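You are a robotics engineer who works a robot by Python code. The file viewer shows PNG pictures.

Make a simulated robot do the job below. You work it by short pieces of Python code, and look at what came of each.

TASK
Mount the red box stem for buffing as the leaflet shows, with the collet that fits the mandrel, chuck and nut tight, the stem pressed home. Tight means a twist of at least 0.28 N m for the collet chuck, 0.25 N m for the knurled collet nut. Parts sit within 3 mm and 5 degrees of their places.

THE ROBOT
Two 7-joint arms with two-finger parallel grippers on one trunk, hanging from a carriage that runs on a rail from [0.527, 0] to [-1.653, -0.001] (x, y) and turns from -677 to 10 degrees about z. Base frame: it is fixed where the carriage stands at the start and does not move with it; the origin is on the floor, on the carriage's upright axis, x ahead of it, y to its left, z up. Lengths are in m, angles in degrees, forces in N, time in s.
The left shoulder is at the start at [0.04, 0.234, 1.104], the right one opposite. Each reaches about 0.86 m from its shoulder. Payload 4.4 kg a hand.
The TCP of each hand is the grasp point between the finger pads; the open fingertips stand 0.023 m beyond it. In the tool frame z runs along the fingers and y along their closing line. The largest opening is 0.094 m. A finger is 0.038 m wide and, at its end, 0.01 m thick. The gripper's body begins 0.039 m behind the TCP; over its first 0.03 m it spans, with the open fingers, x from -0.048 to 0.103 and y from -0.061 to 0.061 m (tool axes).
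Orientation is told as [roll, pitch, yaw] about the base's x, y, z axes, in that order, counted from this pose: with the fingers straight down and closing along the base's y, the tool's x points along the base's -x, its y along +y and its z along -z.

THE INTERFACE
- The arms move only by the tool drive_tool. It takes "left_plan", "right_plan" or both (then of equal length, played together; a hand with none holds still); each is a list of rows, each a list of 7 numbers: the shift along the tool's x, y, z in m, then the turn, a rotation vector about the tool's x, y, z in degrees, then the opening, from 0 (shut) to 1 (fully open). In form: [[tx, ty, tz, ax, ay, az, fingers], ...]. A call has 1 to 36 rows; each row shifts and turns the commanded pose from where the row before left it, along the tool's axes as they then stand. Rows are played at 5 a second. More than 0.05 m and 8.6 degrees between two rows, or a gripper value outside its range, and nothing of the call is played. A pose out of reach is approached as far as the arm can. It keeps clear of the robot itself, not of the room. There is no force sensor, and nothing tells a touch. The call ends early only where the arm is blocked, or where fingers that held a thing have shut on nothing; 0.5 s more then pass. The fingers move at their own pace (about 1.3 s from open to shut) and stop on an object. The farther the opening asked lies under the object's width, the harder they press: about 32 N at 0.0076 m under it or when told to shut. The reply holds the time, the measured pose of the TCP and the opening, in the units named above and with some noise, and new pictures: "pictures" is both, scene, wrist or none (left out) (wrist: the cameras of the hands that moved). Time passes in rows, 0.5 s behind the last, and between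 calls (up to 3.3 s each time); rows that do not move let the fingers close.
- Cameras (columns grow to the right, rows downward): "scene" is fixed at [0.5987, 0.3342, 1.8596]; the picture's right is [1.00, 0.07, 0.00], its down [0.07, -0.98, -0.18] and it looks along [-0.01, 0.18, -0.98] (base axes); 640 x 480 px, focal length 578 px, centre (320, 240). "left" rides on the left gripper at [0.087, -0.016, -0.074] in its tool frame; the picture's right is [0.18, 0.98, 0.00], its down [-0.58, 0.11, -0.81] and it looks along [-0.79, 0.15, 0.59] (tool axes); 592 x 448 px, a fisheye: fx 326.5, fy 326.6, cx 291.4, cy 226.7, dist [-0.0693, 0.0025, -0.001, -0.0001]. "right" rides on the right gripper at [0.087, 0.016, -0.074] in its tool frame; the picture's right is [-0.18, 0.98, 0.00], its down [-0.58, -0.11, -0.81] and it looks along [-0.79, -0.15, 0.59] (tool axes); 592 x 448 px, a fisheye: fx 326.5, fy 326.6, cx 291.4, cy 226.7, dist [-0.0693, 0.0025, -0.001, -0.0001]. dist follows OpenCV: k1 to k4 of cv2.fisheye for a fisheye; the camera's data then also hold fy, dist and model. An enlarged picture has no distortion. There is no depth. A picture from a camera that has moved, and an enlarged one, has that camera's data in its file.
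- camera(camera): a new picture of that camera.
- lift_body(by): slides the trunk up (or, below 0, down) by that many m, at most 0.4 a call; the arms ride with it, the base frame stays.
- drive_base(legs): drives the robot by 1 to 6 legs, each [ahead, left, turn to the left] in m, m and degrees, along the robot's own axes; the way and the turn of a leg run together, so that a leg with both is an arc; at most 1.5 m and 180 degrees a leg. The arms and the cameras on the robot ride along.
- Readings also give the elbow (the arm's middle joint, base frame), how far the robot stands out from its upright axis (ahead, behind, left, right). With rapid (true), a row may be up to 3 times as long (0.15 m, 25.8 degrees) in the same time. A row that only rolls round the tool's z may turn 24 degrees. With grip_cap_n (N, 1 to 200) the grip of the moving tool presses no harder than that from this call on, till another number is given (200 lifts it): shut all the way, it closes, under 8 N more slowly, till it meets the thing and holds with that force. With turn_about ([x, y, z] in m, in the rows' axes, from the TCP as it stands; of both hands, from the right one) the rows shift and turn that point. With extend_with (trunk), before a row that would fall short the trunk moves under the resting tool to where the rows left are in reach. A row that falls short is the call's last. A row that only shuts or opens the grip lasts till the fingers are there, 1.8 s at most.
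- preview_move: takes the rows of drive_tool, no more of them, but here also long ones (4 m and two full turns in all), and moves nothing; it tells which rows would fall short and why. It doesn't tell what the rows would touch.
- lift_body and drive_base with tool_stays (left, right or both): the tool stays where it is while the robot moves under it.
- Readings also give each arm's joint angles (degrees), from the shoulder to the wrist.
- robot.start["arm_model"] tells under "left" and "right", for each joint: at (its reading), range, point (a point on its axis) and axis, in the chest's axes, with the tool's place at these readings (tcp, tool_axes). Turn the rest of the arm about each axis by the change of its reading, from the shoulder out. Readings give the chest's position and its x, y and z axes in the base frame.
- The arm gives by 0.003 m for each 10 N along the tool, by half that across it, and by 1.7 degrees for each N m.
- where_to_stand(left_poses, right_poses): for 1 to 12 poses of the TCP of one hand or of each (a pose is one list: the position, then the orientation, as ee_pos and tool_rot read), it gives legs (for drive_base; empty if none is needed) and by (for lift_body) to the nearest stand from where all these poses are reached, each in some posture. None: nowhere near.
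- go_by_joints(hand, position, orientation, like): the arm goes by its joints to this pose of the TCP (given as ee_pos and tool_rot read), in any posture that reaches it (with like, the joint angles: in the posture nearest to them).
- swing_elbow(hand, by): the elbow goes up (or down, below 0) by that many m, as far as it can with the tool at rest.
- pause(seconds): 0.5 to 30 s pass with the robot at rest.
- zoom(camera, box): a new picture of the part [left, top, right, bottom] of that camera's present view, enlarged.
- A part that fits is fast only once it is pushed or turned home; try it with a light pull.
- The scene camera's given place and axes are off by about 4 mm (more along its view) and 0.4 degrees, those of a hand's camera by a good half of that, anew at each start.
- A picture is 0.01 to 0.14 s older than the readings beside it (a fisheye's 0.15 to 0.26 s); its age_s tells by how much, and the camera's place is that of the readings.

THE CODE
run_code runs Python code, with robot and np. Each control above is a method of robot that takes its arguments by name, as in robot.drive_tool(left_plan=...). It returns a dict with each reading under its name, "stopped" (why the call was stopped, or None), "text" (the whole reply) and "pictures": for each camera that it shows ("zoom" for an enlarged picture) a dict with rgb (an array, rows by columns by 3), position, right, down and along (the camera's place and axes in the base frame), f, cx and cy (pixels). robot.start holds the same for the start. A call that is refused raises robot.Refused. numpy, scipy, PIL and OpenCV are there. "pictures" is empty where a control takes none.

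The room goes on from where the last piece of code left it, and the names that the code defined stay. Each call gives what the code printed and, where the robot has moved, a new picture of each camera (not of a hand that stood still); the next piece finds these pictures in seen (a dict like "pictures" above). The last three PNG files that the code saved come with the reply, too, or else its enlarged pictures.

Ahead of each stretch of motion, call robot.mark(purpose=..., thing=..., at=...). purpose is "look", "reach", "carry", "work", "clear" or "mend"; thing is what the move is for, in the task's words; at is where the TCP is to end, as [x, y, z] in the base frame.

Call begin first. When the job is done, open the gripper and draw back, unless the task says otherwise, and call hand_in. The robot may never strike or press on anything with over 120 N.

Request:
begin()

```text
The code runs in /workdir/runs/start0.
time_s: 0.0
left_ee_pos: [0.396, 0.4373, 1.1269]
left_tool_rot: [0.0, 0.0, 0.1]
left_grip_width: 0.0939
left_joint angles: [-8.6, 116.0, 20.7, 111.0, 117.9, -90.5, 27.9]
left_elbow: [0.0936, 0.5667, 1.2737]
right_ee_pos: [0.5897, 0.0826, 1.1145]
right_tool_rot: [0.0, 0.0, 0.0]
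right_grip_width: 0.094
right_joint angles: [99.0, -6.0, -71.7, 52.2, -93.5, 109.2, -121.0]
right_elbow: [0.4038, -0.1652, 1.1678]
trunk travel left (down, up): [-0.481, 0.289]
robot x, y, heading: [0.0002, 0.0009, 0.2]
stands out: [0.641, 0.094, 0.648, 0.297]
chest position: [-0.0003, -0.0001, 1.1032]
chest axes: [[1.0, 0.0, 0.0], [0.0, 1.0, 0.0], [0.0, 0.0, 1.0]]
at 0 s; pictures: scene, right, left
```

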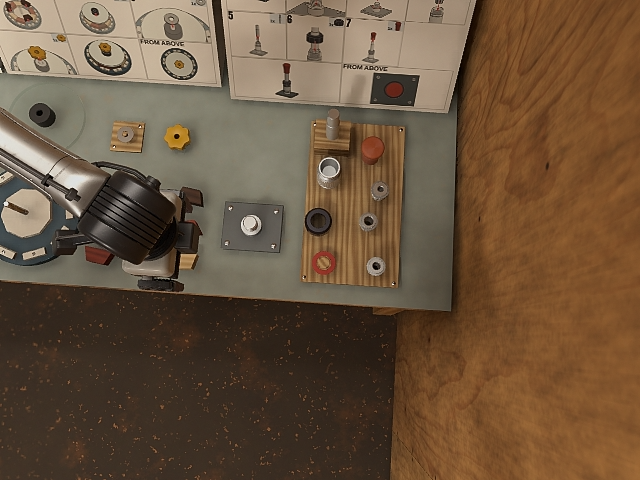

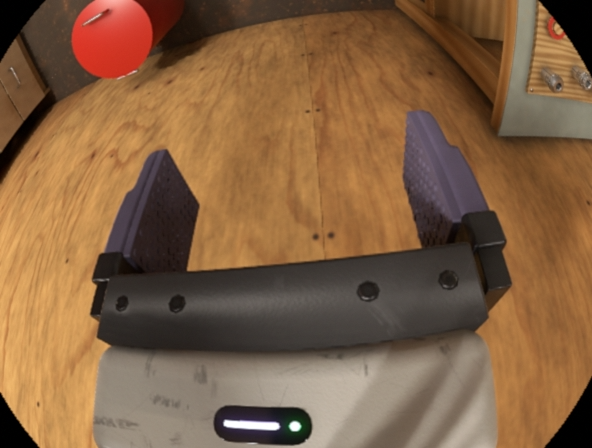

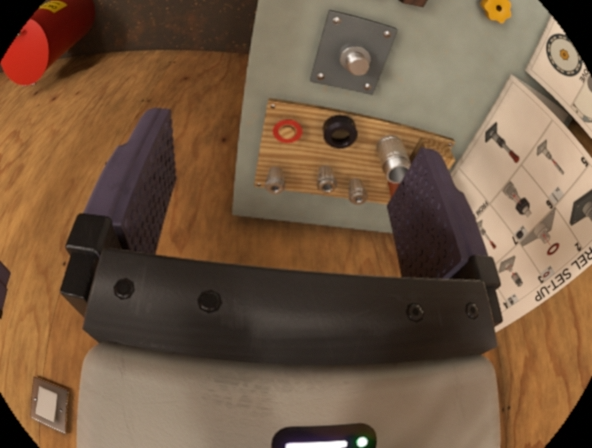

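```python
from PIL import Image
import cv2, json
print(robot.start.keys())
print(robot.start['text'])
print(json.dumps(robot.start['arm_model'],default=str))
for k,p in robot.start['pictures'].items():
    print(k,{a:b for a,b in p.items() if a!='rgb'})
z=robot.zoom(camera='scene',box=[215,0,485,125])
z=robot.zoom(camera='scene',box=[290,100,420,200])
z=robot.zoom(camera='scene',box=[290,190,420,290])
```

```text
dict_keys(['stopped', 'text', 'time_s', 'left_ee_pos', 'left_tool_rot', 'left_grip_width', 'left_joint angles', 'left_elbow', 'right_ee_pos', 'right_tool_rot', 'right_grip_width', 'right_joint angles', 'right_elbow', 'trunk travel left (down, up)', 'robot x, y, heading', 'stands out', 'chest position', 'chest axes', 'pictures', 'arm_model'])
time_s: 0.0
left_ee_pos: [0.396, 0.4373, 1.1269]
left_tool_rot: [0.0, 0.0, 0.1]
left_grip_width: 0.0939
left_joint angles: [-8.6, 116.0, 20.7, 111.0, 117.9, -90.5, 27.9]
left_elbow: [0.0936, 0.5667, 1.2737]
right_ee_pos: [0.5897, 0.0826, 1.1145]
right_tool_rot: [0.0, 0.0, 0.0]
right_grip_width: 0.094
right_joint angles: [99.0, -6.0, -71.7, 52.2, -93.5, 109.2, -121.0]
right_elbow: [0.4038, -0.1652, 1.1678]
trunk travel left (down, up): [-0.481, 0.289]
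robot x, y, heading: [0.0002, 0.0009, 0.2]
stands out: [0.641, 0.094, 0.648, 0.297]
chest position: [-0.0003, -0.0001, 1.1032]
chest axes: [[1.0, 0.0, 0.0], [0.0, 1.0, 0.0], [0.0, 0.0, 1.0]]
{"left": {"at": [-8.57, 116.05, 20.73, 110.97, 117.89, -90.46, 27.87], "range": [[-66.0, 170.0], [-23.0, 147.0], [-147.0, 147.0], [2.0, 144.0], [-164.0, 164.0], [-115.0, 115.0], [-172.0, 172.0]], "point": [[0.04, 0.1614, 0.0], [0.04, 0.2343, 0.0], [0.0474, 0.3353, 0.0488], [0.0949, 0.566, 0.1681], [0.1998, 0.5418, 0.1836], [0.3956, 0.4386, 0.1854], [0.3956, 0.4386, 0.1304]], "axis": [[0.0, -1.0, 0.0], [0.9888, 0.0, -0.1491], [-0.0655, -0.8984, -0.4342], [0.2247, 0.4107, -0.8837], [-0.8844, 0.4666, -0.008], [-0.4666, -0.8845, -0.0003], [-0.0002, -0.0003, 1.0]], "slides": [false, false, false, false, false, false, false], "tcp": [0.3956, 0.4386, 0.0234], "tool_axes": [[-1.0, -0.0011, -0.0002], [-0.0011, 1.0, 0.0003], [0.0002, 0.0003, -1.0]]}, "right": {"at": [99.02, -5.99, -71.67, 52.2, -93.5, 109.19, -120.96], "range": [[-66.0, 170.0], [-23.0, 147.0], [-147.0, 147.0], [2.0, 144.0], [-164.0, 164.0], [-115.0, 115.0], [-172.0, 172.0]], "point": [[0.04, -0.1614, 0.0], [0.04, -0.2344, 0.0], [0.1504, -0.2226, 0.0175], [0.4033, -0.1658, 0.0676], [0.4809, -0.0969, 0.1001], [0.5885, 0.0824, 0.1728], [0.5885, 0.0824, 0.1178]], "axis": [[0.0, -1.0, 0.0], [0.1568, 0.0, -0.9876], [0.9823, 0.1043, 0.1559], [-0.1164, -0.3128, 0.9427], [0.4858, 0.8099, 0.3287], [-0.8576, 0.5143, 0.0001], [-0.0001, 0.0, -1.0]], "slides": [false, false, false, false, false, false, false], "tcp": [0.5884, 0.0824, 0.0108], "tool_axes": [[-1.0, -0.0001, 0.0001], [-0.0001, 1.0, 0.0], [-0.0001, 0.0, -1.0]]}}
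scene {'position': array([0.5987, 0.3342, 1.8596]), 'right': array([0.9977, 0.0675, 0.    ]), 'down': array([ 0.0664, -0.982 , -0.177 ]), 'along': array([-0.0119,  0.1766, -0.9842]), 'f': 577.9, 'cx': 320.0, 'cy': 240.0, 'age_s': 0.022}
right {'position': array([0.503 , 0.0979, 1.1886]), 'right': array([ 1.831e-01,  9.831e-01, -4.000e-04]), 'down': array([ 0.5807, -0.1078,  0.807 ]), 'along': array([ 0.7933, -0.148 , -0.5906]), 'f': 326.5, 'cx': 291.4, 'cy': 226.7, 'fy': 326.6, 'dist': array([-0.0693,  0.0025, -0.001 , -0.0001]), 'model': 'fisheye', 'age_s': 0.202}
left {'position': array([0.3097, 0.4221, 1.2018]), 'right': array([-0.1859,  0.9825, -0.001 ]), 'down': array([0.581 , 0.1108, 0.8064]), 'along': array([ 0.7924,  0.1494, -0.5915]), 'f': 326.5, 'cx': 291.4, 'cy': 226.7, 'fy': 326.6, 'dist': array([-0.0693,  0.0025, -0.001 , -0.0001]), 'model': 'fisheye', 'age_s': 0.232}
at 0 s; pictures: 002_zoom.png, 003_zoom.png, 004_zoom.png
```

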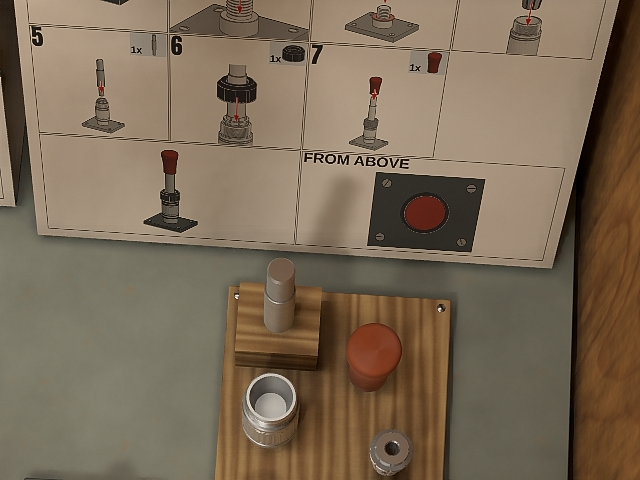

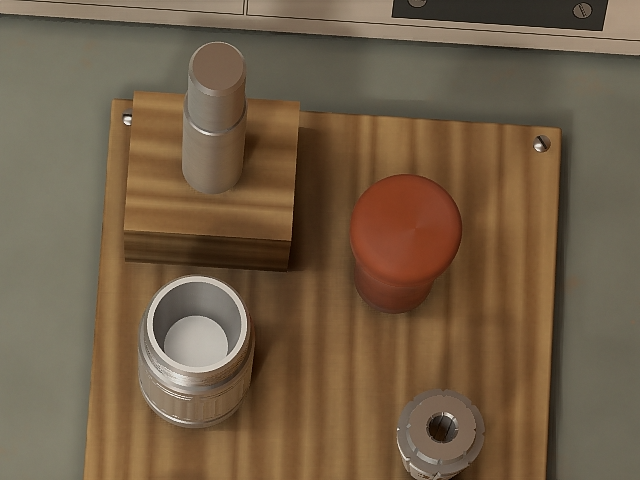

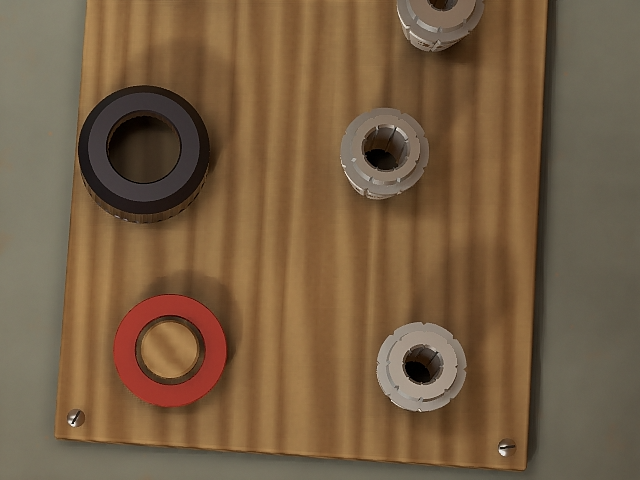

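```python
z=robot.zoom(camera='left',box=[440,60,592,330])
z=robot.zoom(camera='left',box=[480,170,592,320])
z=robot.zoom(camera='scene',box=[205,185,305,260])
```

```text
at 0 s; pictures: 005_zoom.png, 006_zoom.png, 007_zoom.png
```

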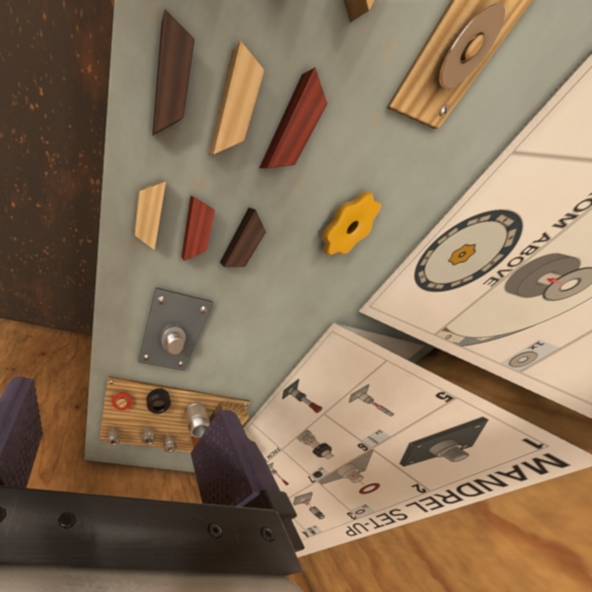

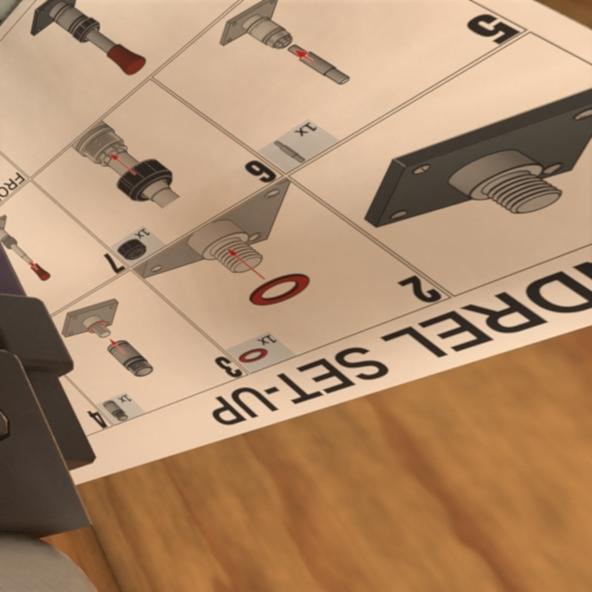

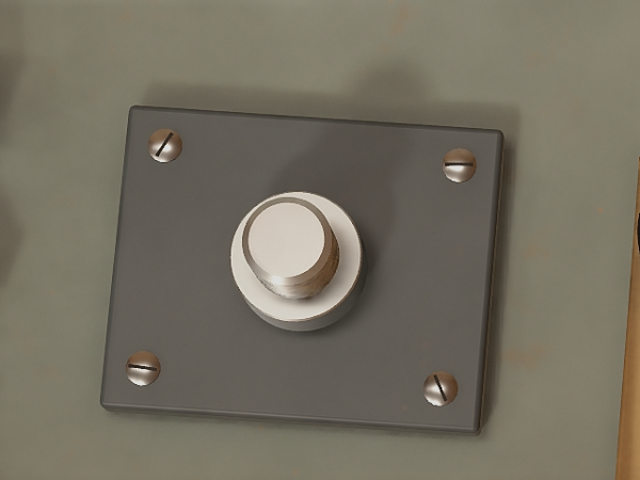

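```python
def Z(cam,box):
    return robot.zoom(camera=cam,box=[float(b) for b in box])['pictures']['zoom']
def save(img,name):
    Image.fromarray(np.asarray(img).astype(np.uint8)).save(name)
a=[Z('scene',b)['rgb'] for b in ([225,0,305,60],[280,0,360,60],[340,0,420,60],[395,0,475,60])]
save(np.vstack([np.hstack(a[:2]),np.hstack(a[2:])]),'a.png')
b=[np.rot90(Z('left',b)['rgb'],2) for b in ([485,245,535,295],[505,215,565,275],[490,175,545,230],[520,125,580,185])]
save(np.vstack([np.hstack(b[:2]),np.hstack(b[2:])]),'b.png')
c=Z('scene',[255,55,315,100])
print({k:v for k,v in c.items() if k!='rgb'})
save(c['rgb'],'c.png')
```

```text
{'position': array([0.5987, 0.3342, 1.8596]), 'right': array([0.9977, 0.0675, 0.    ]), 'down': array([ 0.0664, -0.982 , -0.177 ]), 'along': array([-0.0119,  0.1766, -0.9842]), 'f': 6164.6, 'cx': 693.3, 'cy': 1973.3, 'age_s': 0.022}
at 0 s; pictures: a.png, b.png, c.png
```

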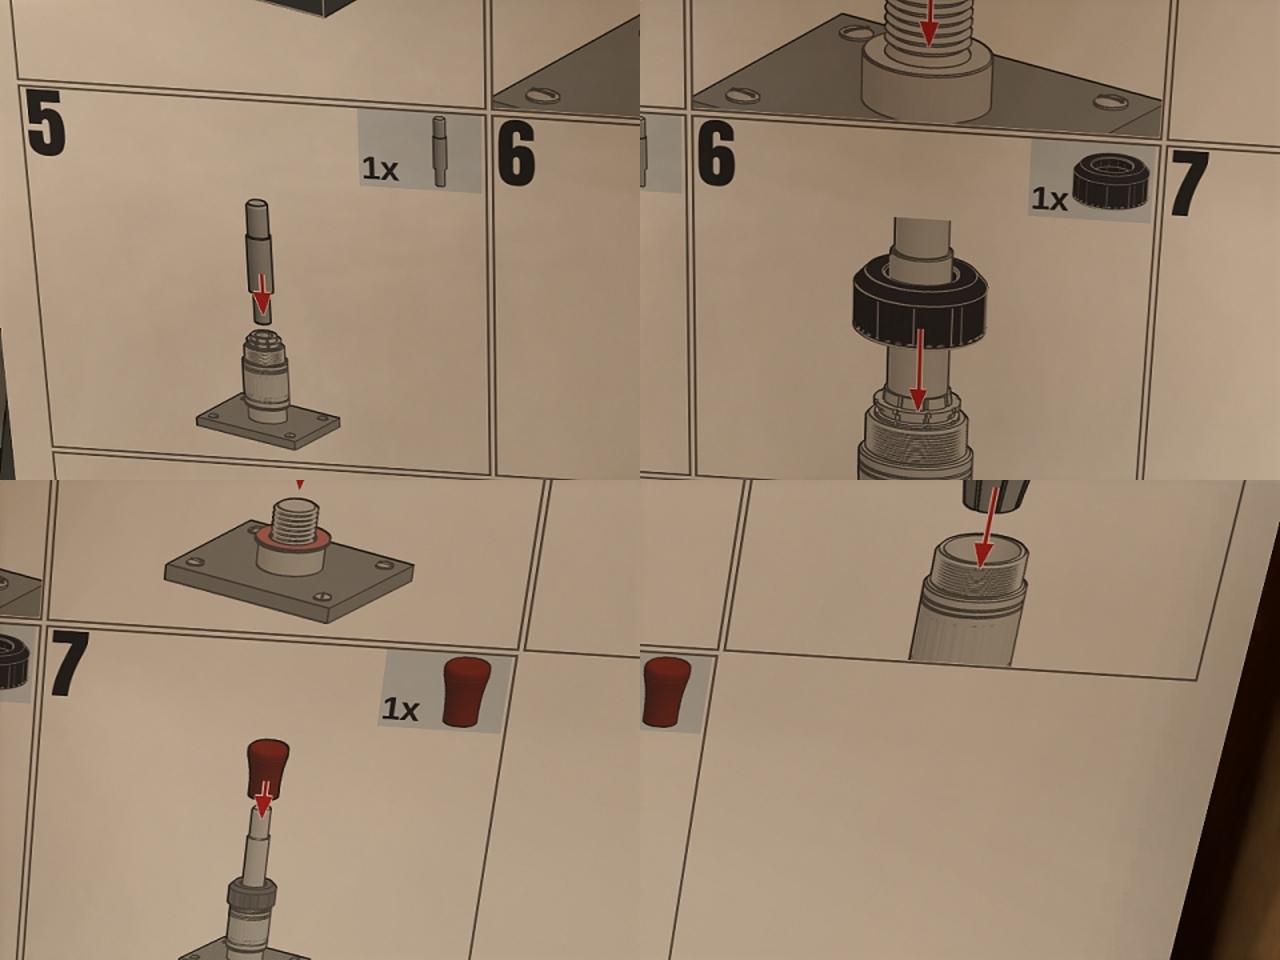

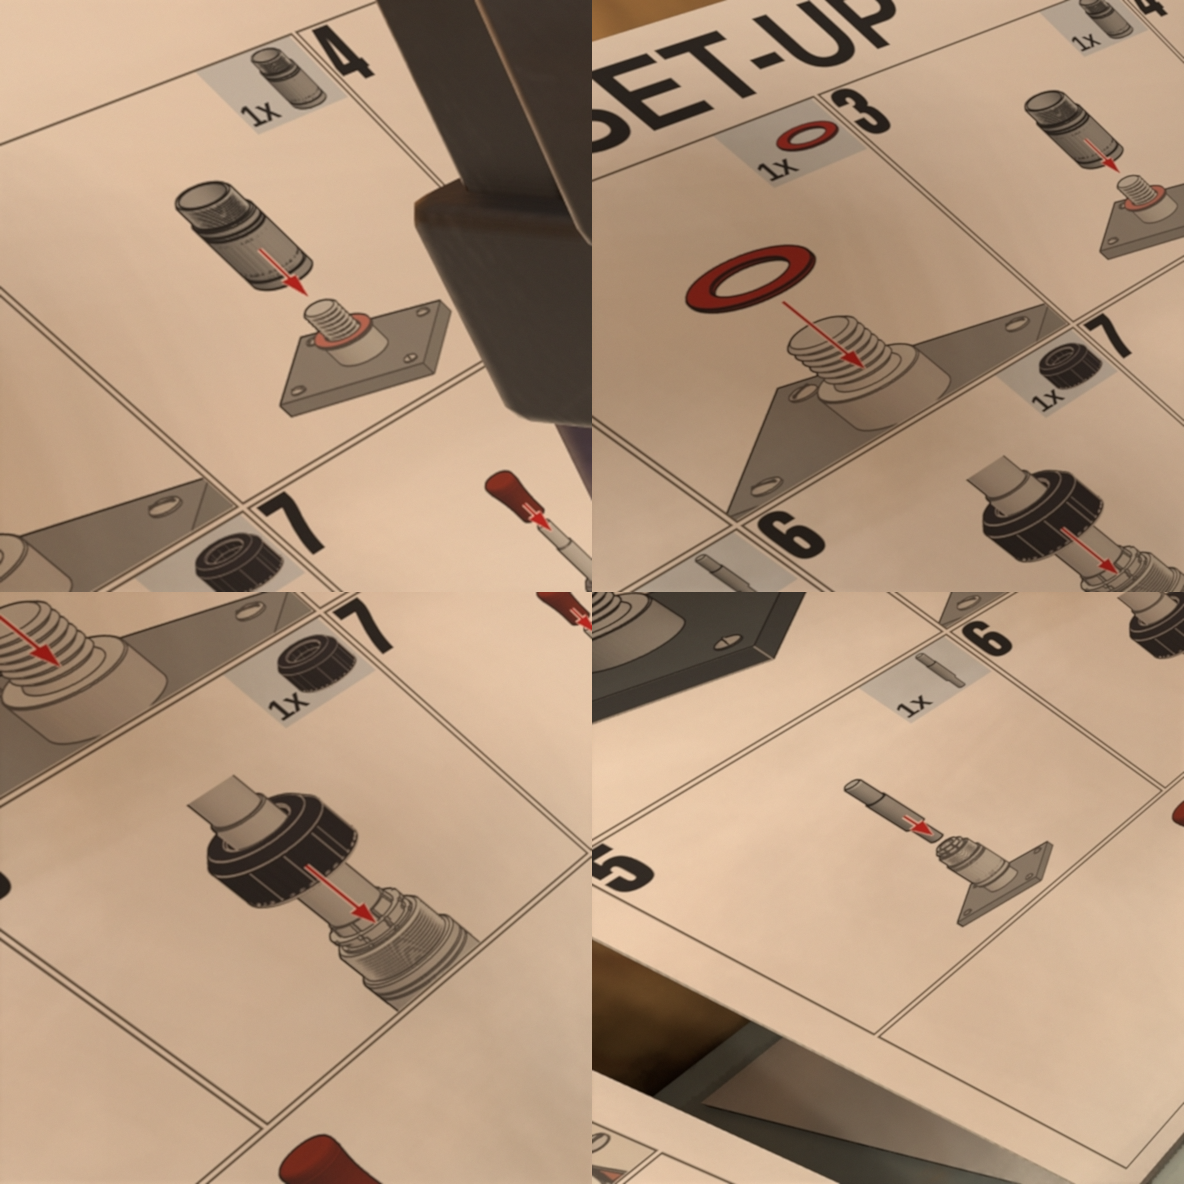

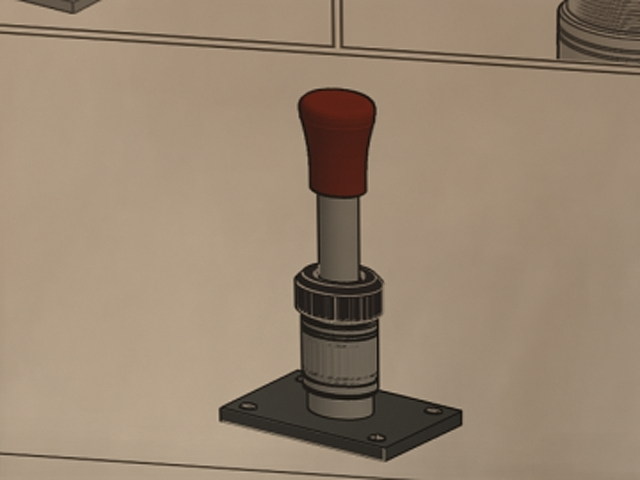

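```python
def box(cx,cy,w,h=None):
    if h is None: h=w
    return [cx-w/2,cy-h/2,cx+w/2,cy+h/2]
def grid(ims,n):
    rows=[]
    ims=list(ims)
    while len(ims)%n: ims.append(np.zeros_like(ims[0]))
    for i in range(0,len(ims),n): rows.append(np.hstack(ims[i:i+n]))
    return np.vstack(rows)
sc=dict(spindle=(251,224),washer=(324,262),nut=(318,221),chuck=(329,172),mandrel=(333,128),stem=(373,151),c1=(379,191),c2=(368,222),c3=(376,267))
S0={k:Z('scene',box(*v,64,48)) for k,v in sc.items()}
save(grid([S0[k]['rgb'] for k in ['spindle','washer','nut','chuck']],2),'a.png')
save(grid([S0[k]['rgb'] for k in ['mandrel','stem','c1','c2','c3']],2),'b.png')
lc=dict(spindle=(355,60),washer=(288,131),nut=(340,131),chuck=(394,160),c1=(357,190),c2=(326,179),c3=(275,180))
L0={k:Z('left',box(*v,60)) for k,v in lc.items()}
save(grid([L0[k]['rgb'] for k in ['spindle','washer','nut','chuck']],2),'c.png')
```

```text
at 0 s; pictures: a.png, b.png, c.png
```

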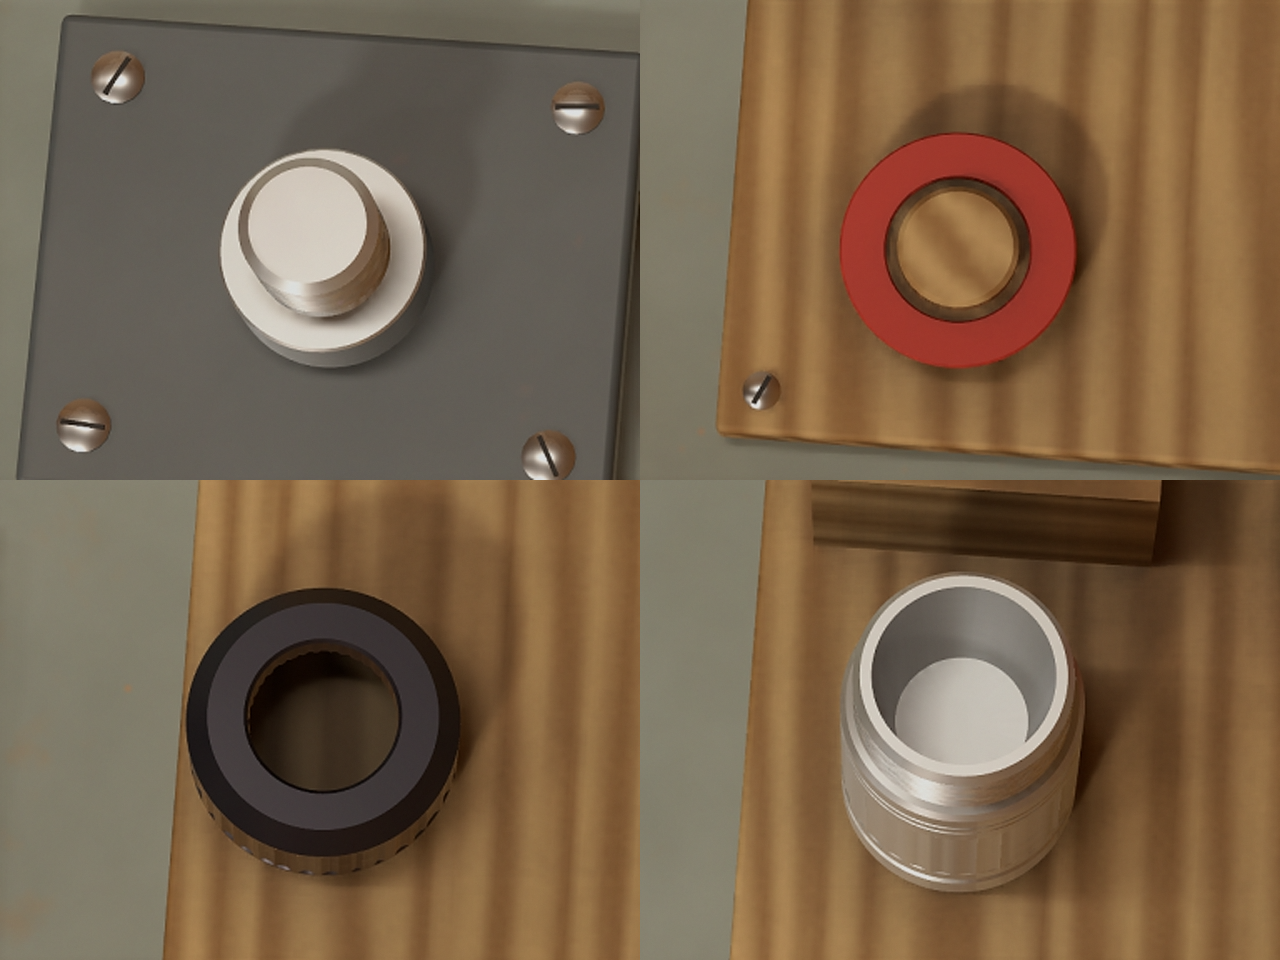

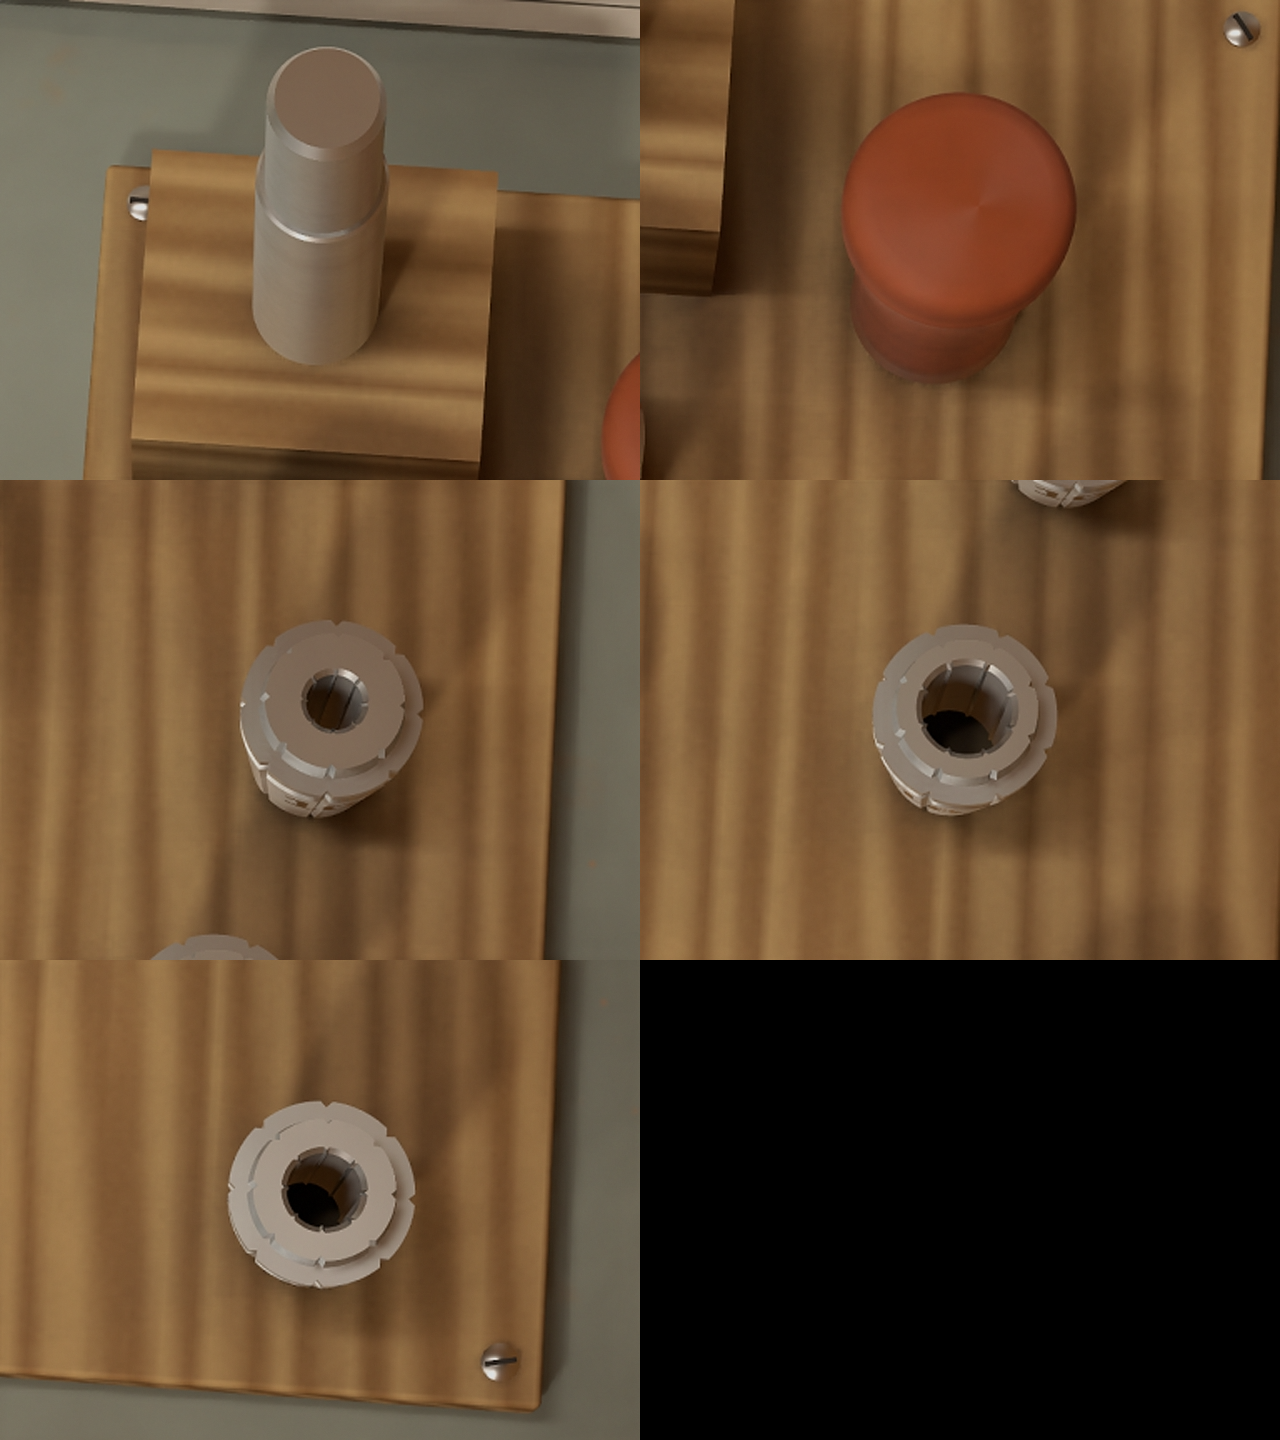

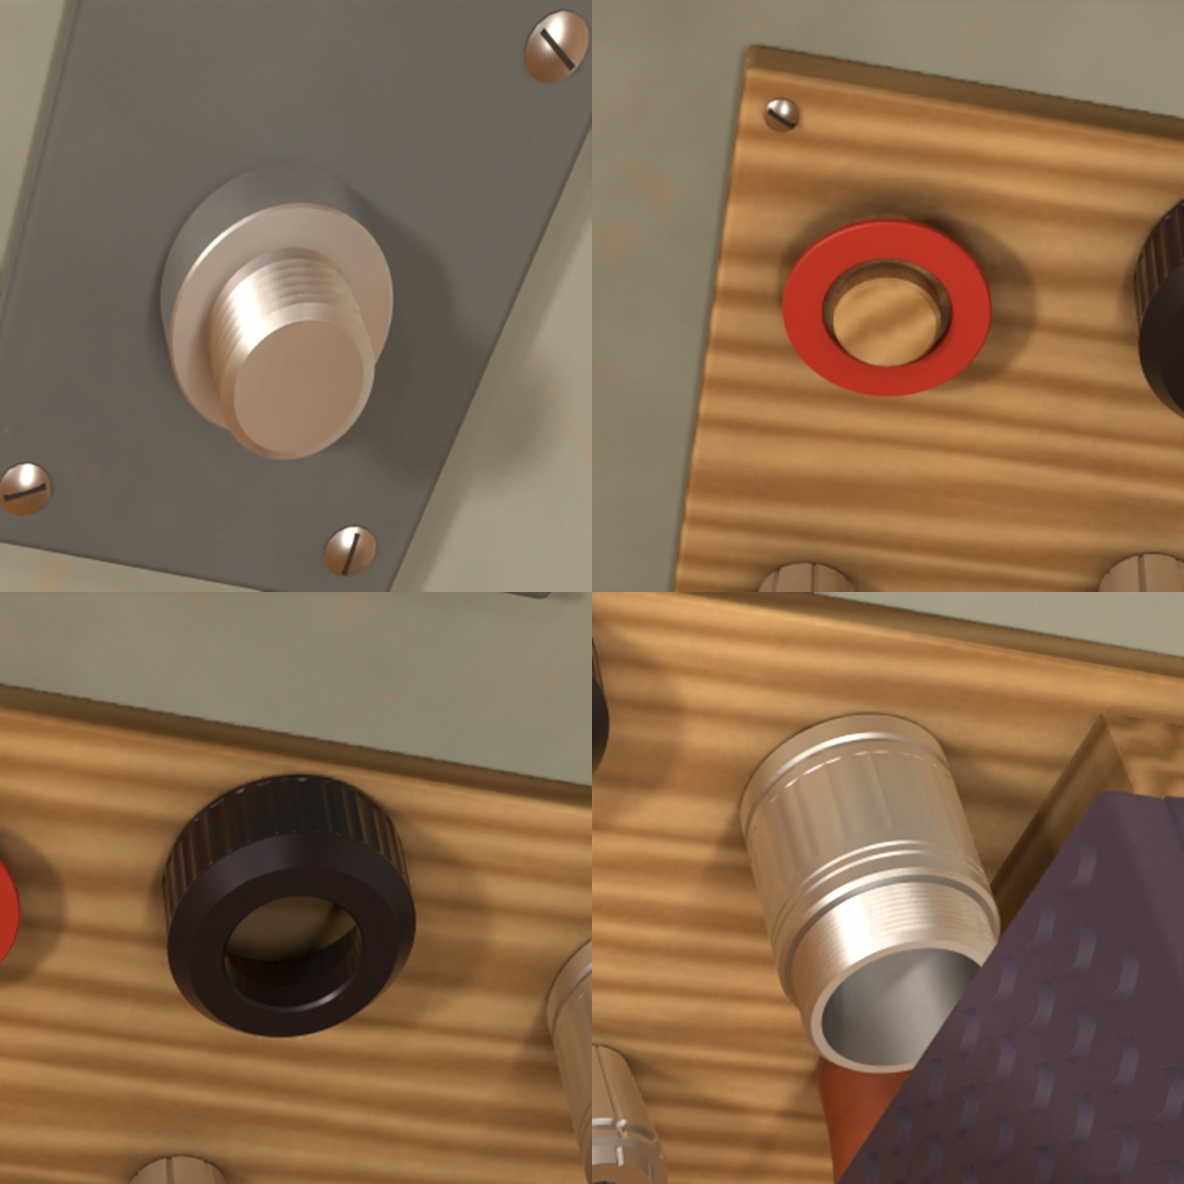

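```python
save(grid([L0[k]['rgb'] for k in ['c1','c2','c3']],2),'a.png')
R0=Z('right',[520,0,592,100])
save(R0['rgb'],'b.png')
L0['plate']=Z('left',box(353,52,100))
save(L0['plate']['rgb'],'c.png')
print({k:v for k,v in L0['plate'].items() if k!='rgb'})
```

```text
{'position': array([0.3097, 0.4221, 1.2018]), 'right': array([-0.1859,  0.9825, -0.001 ]), 'down': array([0.581 , 0.1108, 0.8064]), 'along': array([ 0.7924,  0.1494, -0.5915]), 'f': 1132.5, 'cx': 12.9, 'cy': 1051.7, 'age_s': 0.232}
at 0 s; pictures: a.png, b.png, c.png
```

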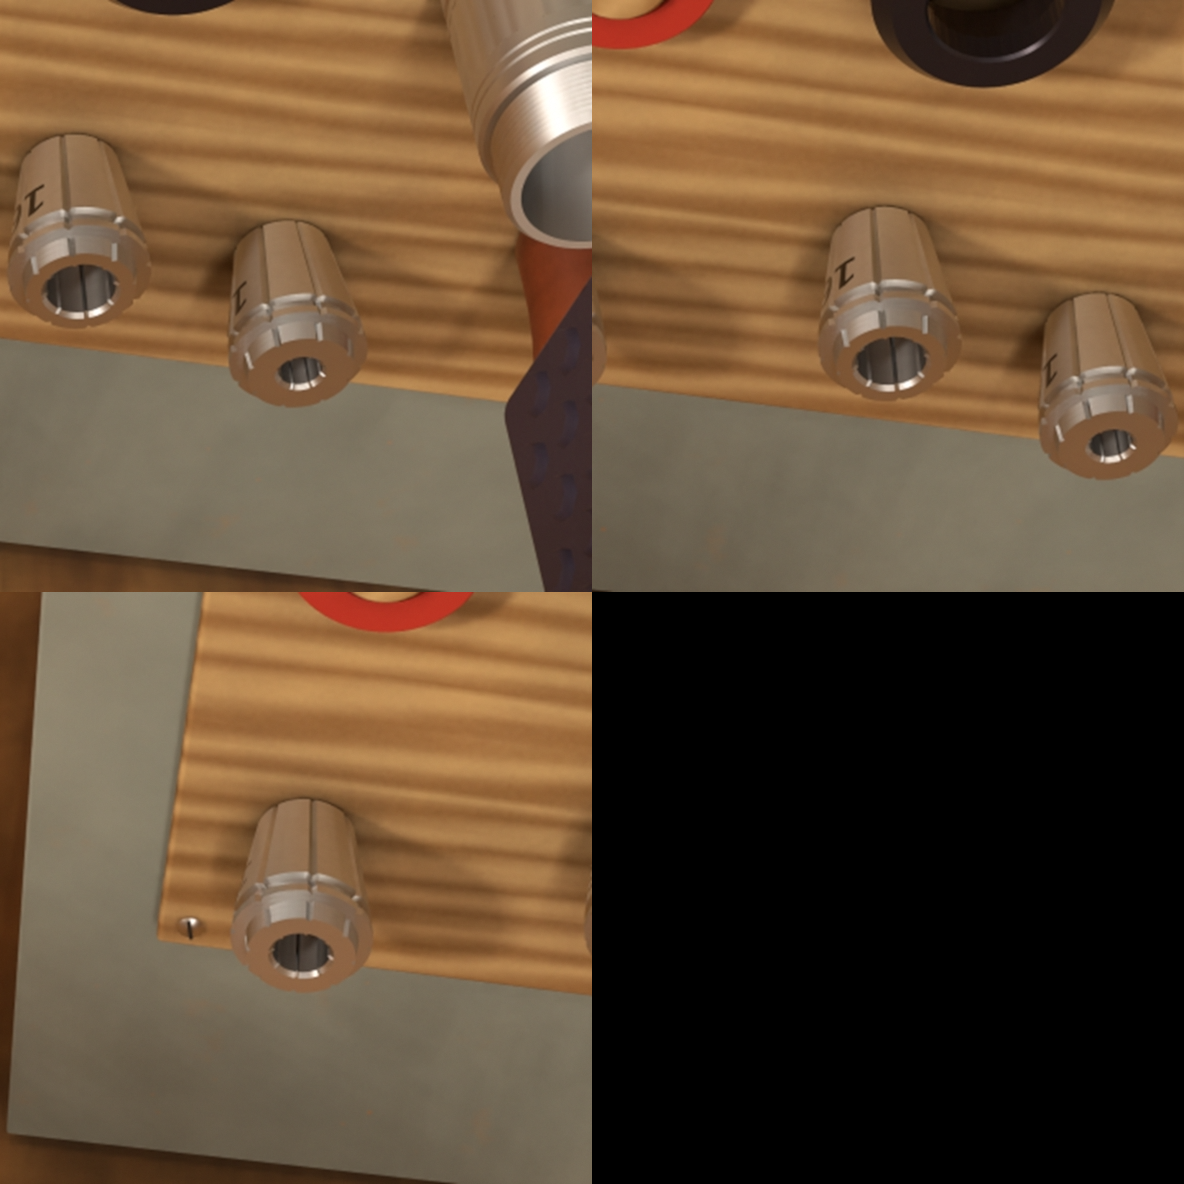

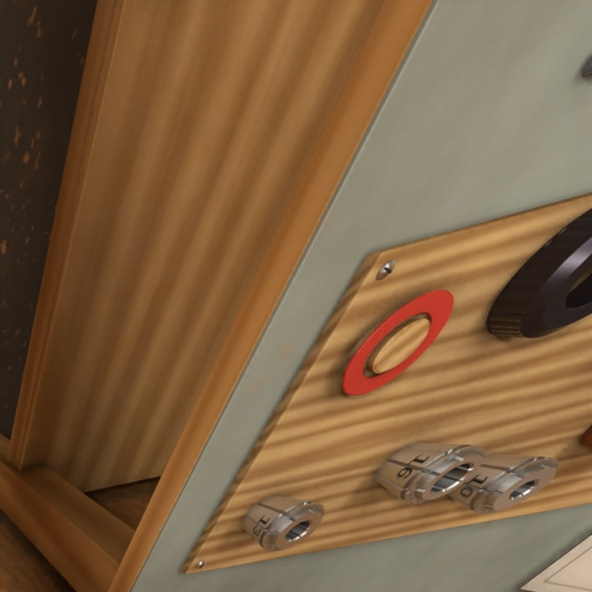

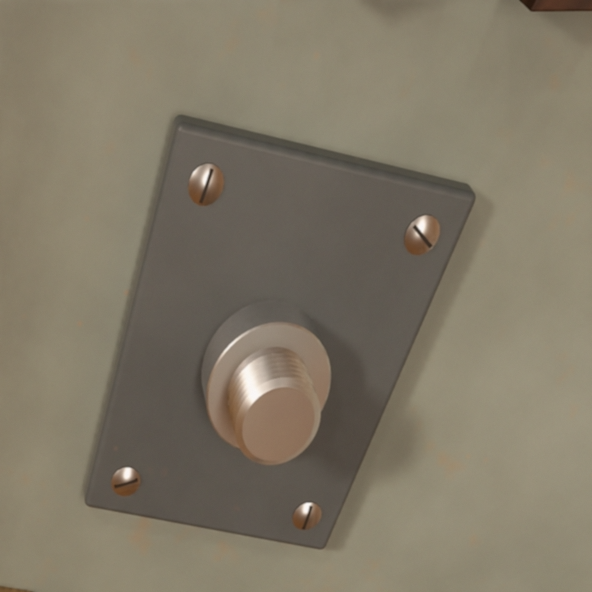

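```python
from scipy.spatial.transform import Rotation as Rot
from scipy.optimize import least_squares
from scipy import ndimage as ndi
np.set_printoptions(precision=4,suppress=True,linewidth=150)
def camR(p):
    M=np.array([p['right'],p['down'],p['along']]).T
    u,s,vt=np.linalg.svd(M); return u@vt
def ray(p,uv):
    d=camR(p)@np.array([(uv[0]-p['cx'])/p['f'],(uv[1]-p['cy'])/p['f'],1.0]); return np.array(p['position']),d/np.linalg.norm(d)
def proj(p,X):
    X=np.atleast_2d(X); q=(X-p['position'])@camR(p)
    if p.get('model')=='fisheye':
        r=np.hypot(q[:,0],q[:,1]); th=np.arctan2(r,q[:,2]); k=p['dist']
        td=th*(1+k[0]*th**2+k[1]*th**4+k[2]*th**6+k[3]*th**8)
        return np.c_[p['cx']+p['f']*td*q[:,0]/r,p['cy']+p['fy']*td*q[:,1]/r]
    return np.c_[p['cx']+p['f']*q[:,0]/q[:,2],p['cy']+p['f']*q[:,1]/q[:,2]]
def tri(obs):
    A=np.zeros((3,3));b=np.zeros(3)
    rs=[ray(p,uv) for p,uv in obs]
    for o,d in rs:
        M=np.eye(3)-np.outer(d,d);A+=M;b+=M@o
    X=np.linalg.solve(A,b)
    return X,[round(1000*np.linalg.norm(np.cross(X-o,d)),2) for o,d in rs]
def onz(p,uv,z):
    o,d=ray(p,uv); return o+d*(z-o[2])/d[2]
T=dict(
sp_top=[(S0['spindle'],(307,224)),(L0['spindle'],(298,387))],
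scrA=[(S0['spindle'],(118,76)),(L0['plate'],(422,235))],
scrB=[(S0['spindle'],(578,106)),(L0['plate'],(307,517))],
scrC=[(S0['spindle'],(83,425)),(L0['plate'],(207,186))],
scrD=[(S0['spindle'],(548,456)),(L0['plate'],(126,483))],
washer=[(S0['washer'],(318,250)),(L0['washer'],(295,309)),(R0,(398,344))],
peg=[(S0['washer'],(318,249)),(L0['washer'],(295,322)),(R0,(400,346))],
bscr1=[(S0['washer'],(121,389)),(L0['washer'],(189,117)),(R0,(387,270))],
bscr2=[(S0['c3'],(501,402)),(L0['c3'],(189,337)),(R0,(201,564))],
nut=[(S0['nut'],(323,236)),(L0['nut'],(294,362))],
chuck=[(S0['chuck'],(323,195)),(L0['chuck'],(313,412))],
c1=[(S0['c1'],(335,220)),(L0['c1'],(301,373)),(R0,(524,489))],
c2=[(S0['c2'],(327,229)),(L0['c2'],(298,366))],
c3=[(S0['c3'],(324,230)),(L0['c3'],(301,363)),(R0,(298,531))],
)
for k,o in T.items():
    print(k,*tri(o[:2]),'|',*(tri(o) if len(o)>2 else ''),'|',*(tri(o[1:]) if len(o)>2 else ''))
```

```text
sp_top [0.4585 0.537  0.8392] [np.float64(3.87), np.float64(3.87)] | |
scrA [0.4147 0.5722 0.7965] [np.float64(3.45), np.float64(3.45)] | |
scrB [0.5022 0.5706 0.8025] [np.float64(3.73), np.float64(3.73)] | |
scrC [0.4146 0.5036 0.801 ] [np.float64(4.13), np.float64(4.13)] | |
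scrD [0.5016 0.5028 0.8053] [np.float64(4.27), np.float64(4.27)] | |
washer [0.5958 0.4748 0.8167] [np.float64(4.48), np.float64(4.48)] | [0.5959 0.4748 0.8144] [np.float64(4.84), np.float64(4.29), np.float64(1.26)] | [0.5942 0.4701 0.8178] [np.float64(0.13), np.float64(0.13)]
peg [0.5958 0.4747 0.8209] [np.float64(4.25), np.float64(4.25)] | [0.5964 0.4746 0.8174] [np.float64(4.83), np.float64(4.04), np.float64(1.56)] | [0.5952 0.4702 0.8202] [np.float64(0.51), np.float64(0.51)]
bscr1 [0.5612 0.4476 0.8088] [np.float64(4.82), np.float64(4.82)] | [0.562  0.4475 0.8046] [np.float64(5.48), np.float64(4.51), np.float64(1.44)] | [0.5611 0.4429 0.8076] [np.float64(0.06), np.float64(0.06)]
bscr2 [0.7256 0.4472 0.8104] [np.float64(4.59), np.float64(4.59)] | [0.727  0.4469 0.8063] [np.float64(5.42), np.float64(4.31), np.float64(2.04)] | [0.7247 0.4424 0.8093] [np.float64(0.86), np.float64(0.86)]
nut [0.5813 0.5508 0.8297] [np.float64(3.74), np.float64(3.74)] | |
chuck [0.5954 0.6408 0.8698] [np.float64(3.02), np.float64(3.02)] | |
c1 [0.6901 0.6135 0.8464] [np.float64(3.42), np.float64(3.42)] | [0.6904 0.6139 0.8441] [np.float64(3.71), np.float64(3.47), np.float64(1.56)] | [0.6884 0.609  0.8467] [np.float64(0.94), np.float64(0.94)]
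c2 [0.6715 0.5524 0.848 ] [np.float64(3.83), np.float64(3.83)] | |
c3 [0.6887 0.4715 0.8487] [np.float64(4.25), np.float64(4.25)] | [0.6901 0.4714 0.8452] [np.float64(5.01), np.float64(3.93), np.float64(1.64)] | [0.6888 0.4672 0.8473] [np.float64(0.51), np.float64(0.51)]
at 0 s; pictures: none, as the robot has not moved
```

```python
for i in range(4):
    r=robot.camera(camera='left')
    p=r['pictures']['left']
    print([k for k in r.keys()],p['position'],p['right'],p['along'])
print(r['text'])
poses=[[0.595,0.47,0.833,0,0,0],[0.458,0.533,0.84,0,0,0],[0.595,0.637,0.85,0,0,0],[0.6,0.70,0.95,0,0,0],[0.68,0.68,0.85,0,0,0],[0.69,0.467,0.85,0,0,0],[0.458,0.533,1.05,0,0,0]]
print(robot.where_to_stand(left_poses=poses)['text'])
P0=robot.start['pictures']
for uv in [(452,311),(457,112),(0,280),(230,99),(447,112)]:
    print(uv,onz(P0['scene'],uv,0.795))
for uv in [(397,318),(390,478)]:
    print('wall foot',onz(P0['scene'],uv,0.0))
print([m for m in dir(robot) if not m.startswith('_')])
save(cv2.resize(p['rgb'],None,fx=2,fy=2,interpolation=cv2.INTER_CUBIC),'a.png')
```

```text
['stopped', 'text', 'taken', 'pictures'] [0.3097 0.4221 1.2018] [-0.1859  0.9825 -0.001 ] [ 0.7924  0.1494 -0.5915]
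['stopped', 'text', 'taken', 'pictures'] [0.3097 0.4221 1.2018] [-0.1859  0.9825 -0.001 ] [ 0.7924  0.1494 -0.5915]
['stopped', 'text', 'taken', 'pictures'] [0.3097 0.4221 1.2018] [-0.1859  0.9825 -0.001 ] [ 0.7924  0.1494 -0.5915]
['stopped', 'text', 'taken', 'pictures'] [0.3097 0.4221 1.2018] [-0.1859  0.9825 -0.001 ] [ 0.7924  0.1494 -0.5915]
taken
legs: [[0.2995, 0.0002, 0.0]]
by: 0.0
(452, 311) [0.8359 0.4097 0.795 ]
(457, 112) [0.8352 0.7962 0.795 ]
(0, 280) [0.0006 0.4103 0.795 ]
(230, 99) [0.3911 0.7931 0.795 ]
(447, 112) [0.8157 0.7949 0.795 ]
wall foot [0.8385 0.4321 0.    ]
wall foot [ 0.8384 -0.0522  0.    ]
['Refused', 'start']
at 0 s; pictures: scene, a.png
```

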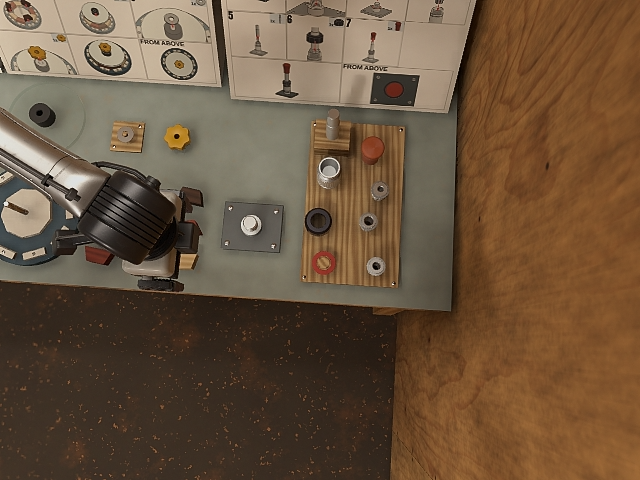

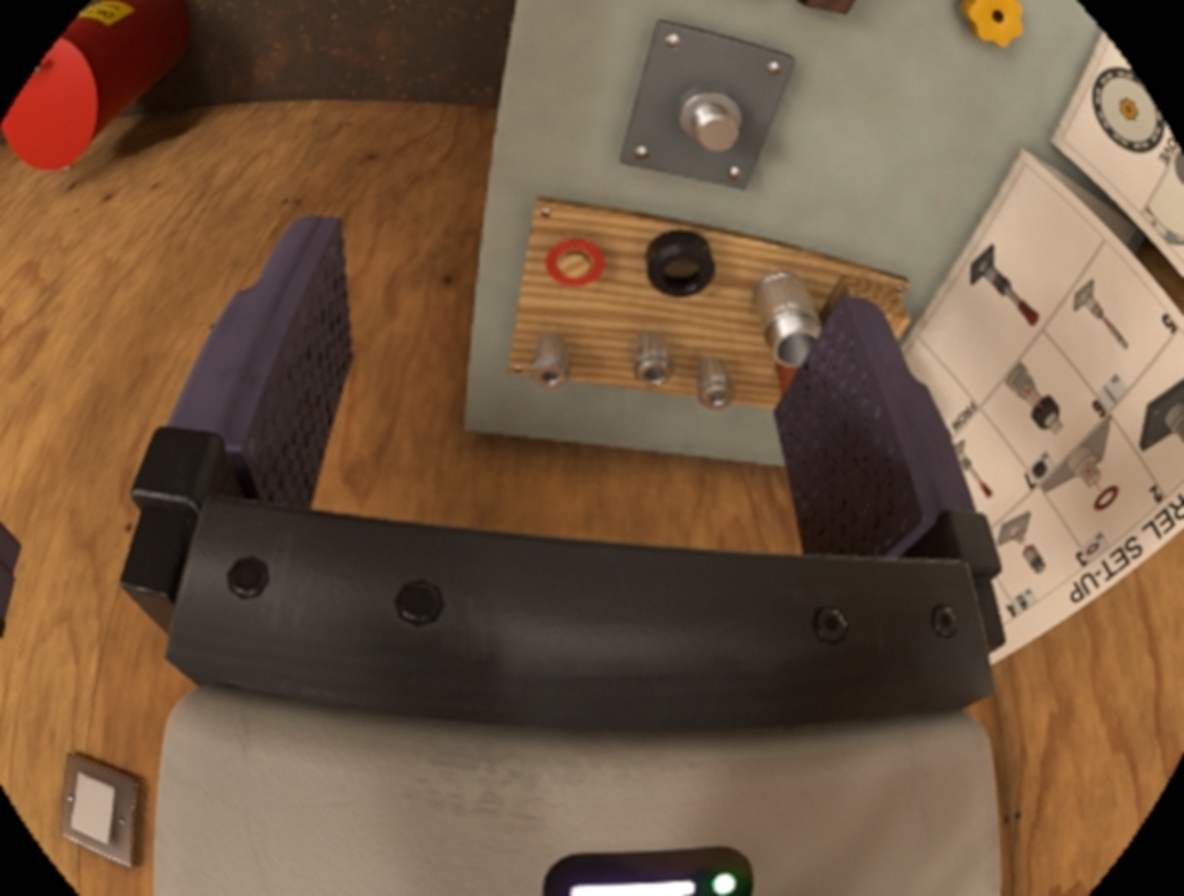

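```python
R00=np.diag([-1.,1,-1])
def rpy2R(rpy): return Rot.from_euler('xyz',rpy,degrees=True).as_matrix()@R00
def R2rpy(R): return Rot.from_matrix(R@R00.T).as_euler('xyz',degrees=True)
def Ry(yaw): return rpy2R([0,0,yaw])
last=robot.start
LOG=[]
def meas(h,r=None):
    r=r or last
    return np.array(r[h+'_ee_pos'],float),rpy2R(r[h+'_tool_rot'])
CMD={h:list(meas(h))+[1.0] for h in ('left','right')}
def rows_from(h,poses):
    p,R,g=CMD[h]; rows=[]
    for (p2,R2,g2) in poses:
        rows.append([*map(float,R.T@(np.array(p2)-p)),*map(float,Rot.from_matrix(R.T@R2).as_rotvec(degrees=True)),float(g2)])
        p,R=np.array(p2,float),R2
    return rows
def show(r,h='left'):
    print('t',r.get('time_s'),'stopped',r['stopped'],'| pos',r[h+'_ee_pos'],'rot',r[h+'_tool_rot'],'grip',r[h+'_grip_width'],'| q',r[h+'_joint angles'],'elbow',r[h+'_elbow'],'chest',r['chest position'])
    p,R=meas(h,r)
    print('   meas-cmd mm',np.round(1000*(p-CMD[h][0]),2),'deg',np.round(Rot.from_matrix(R@CMD[h][1].T).as_rotvec(degrees=True),2))
def play(poses,h='left',quiet=False,**kw):
    global last
    rows=rows_from(h,poses)
    r=robot.drive_tool(**{h+'_plan':rows},**kw)
    CMD[h]=[np.array(poses[-1][0],float),poses[-1][1],poses[-1][2]]
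    last=r; LOG.append((h,[c for c in CMD[h]],{k:v for k,v in r.items() if k!='pictures'}))
    if not quiet or r['stopped']: show(r,h)
    if r['stopped']: print(r['text'])
    return r
def prev(poses,h='left'):
    print(robot.preview_move(**{h+'_plan':rows_from(h,poses)})['text'])
def ease(n):
    # trapezoid-like smooth progress 0..1 in n steps
    v=np.minimum(1,np.minimum(np.arange(n)+0.6,np.arange(n)[::-1]+0.6)/2.5)
    return np.cumsum(v)/v.sum()
def line(h,p2,R2,g2,n,start=None):
    p,R,g=start or CMD[h]; rv=Rot.from_matrix(R2@R.T).as_rotvec()
    return [(p+(np.array(p2)-p)*s,Rot.from_rotvec(rv*s).as_matrix()@R,g2) for s in ease(n)]
for yaw in (90,80,70):
    Rr=Rot.from_euler('z',yaw-90,degrees=True).as_matrix()@Rot.from_euler('x',44,degrees=True).as_matrix()@Ry(90)
    print(yaw,R2rpy(Rr))
    prev(line('right',[0.27,0.27,0.99],Rr,1.0,15),'right')
```

```text
90 [  0. -44.  90.]
every row is in reach
80 [  0. -44.  80.]
every row is in reach
70 [  0. -44.  70.]
every row is in reach
at 0 s; pictures: scene
```

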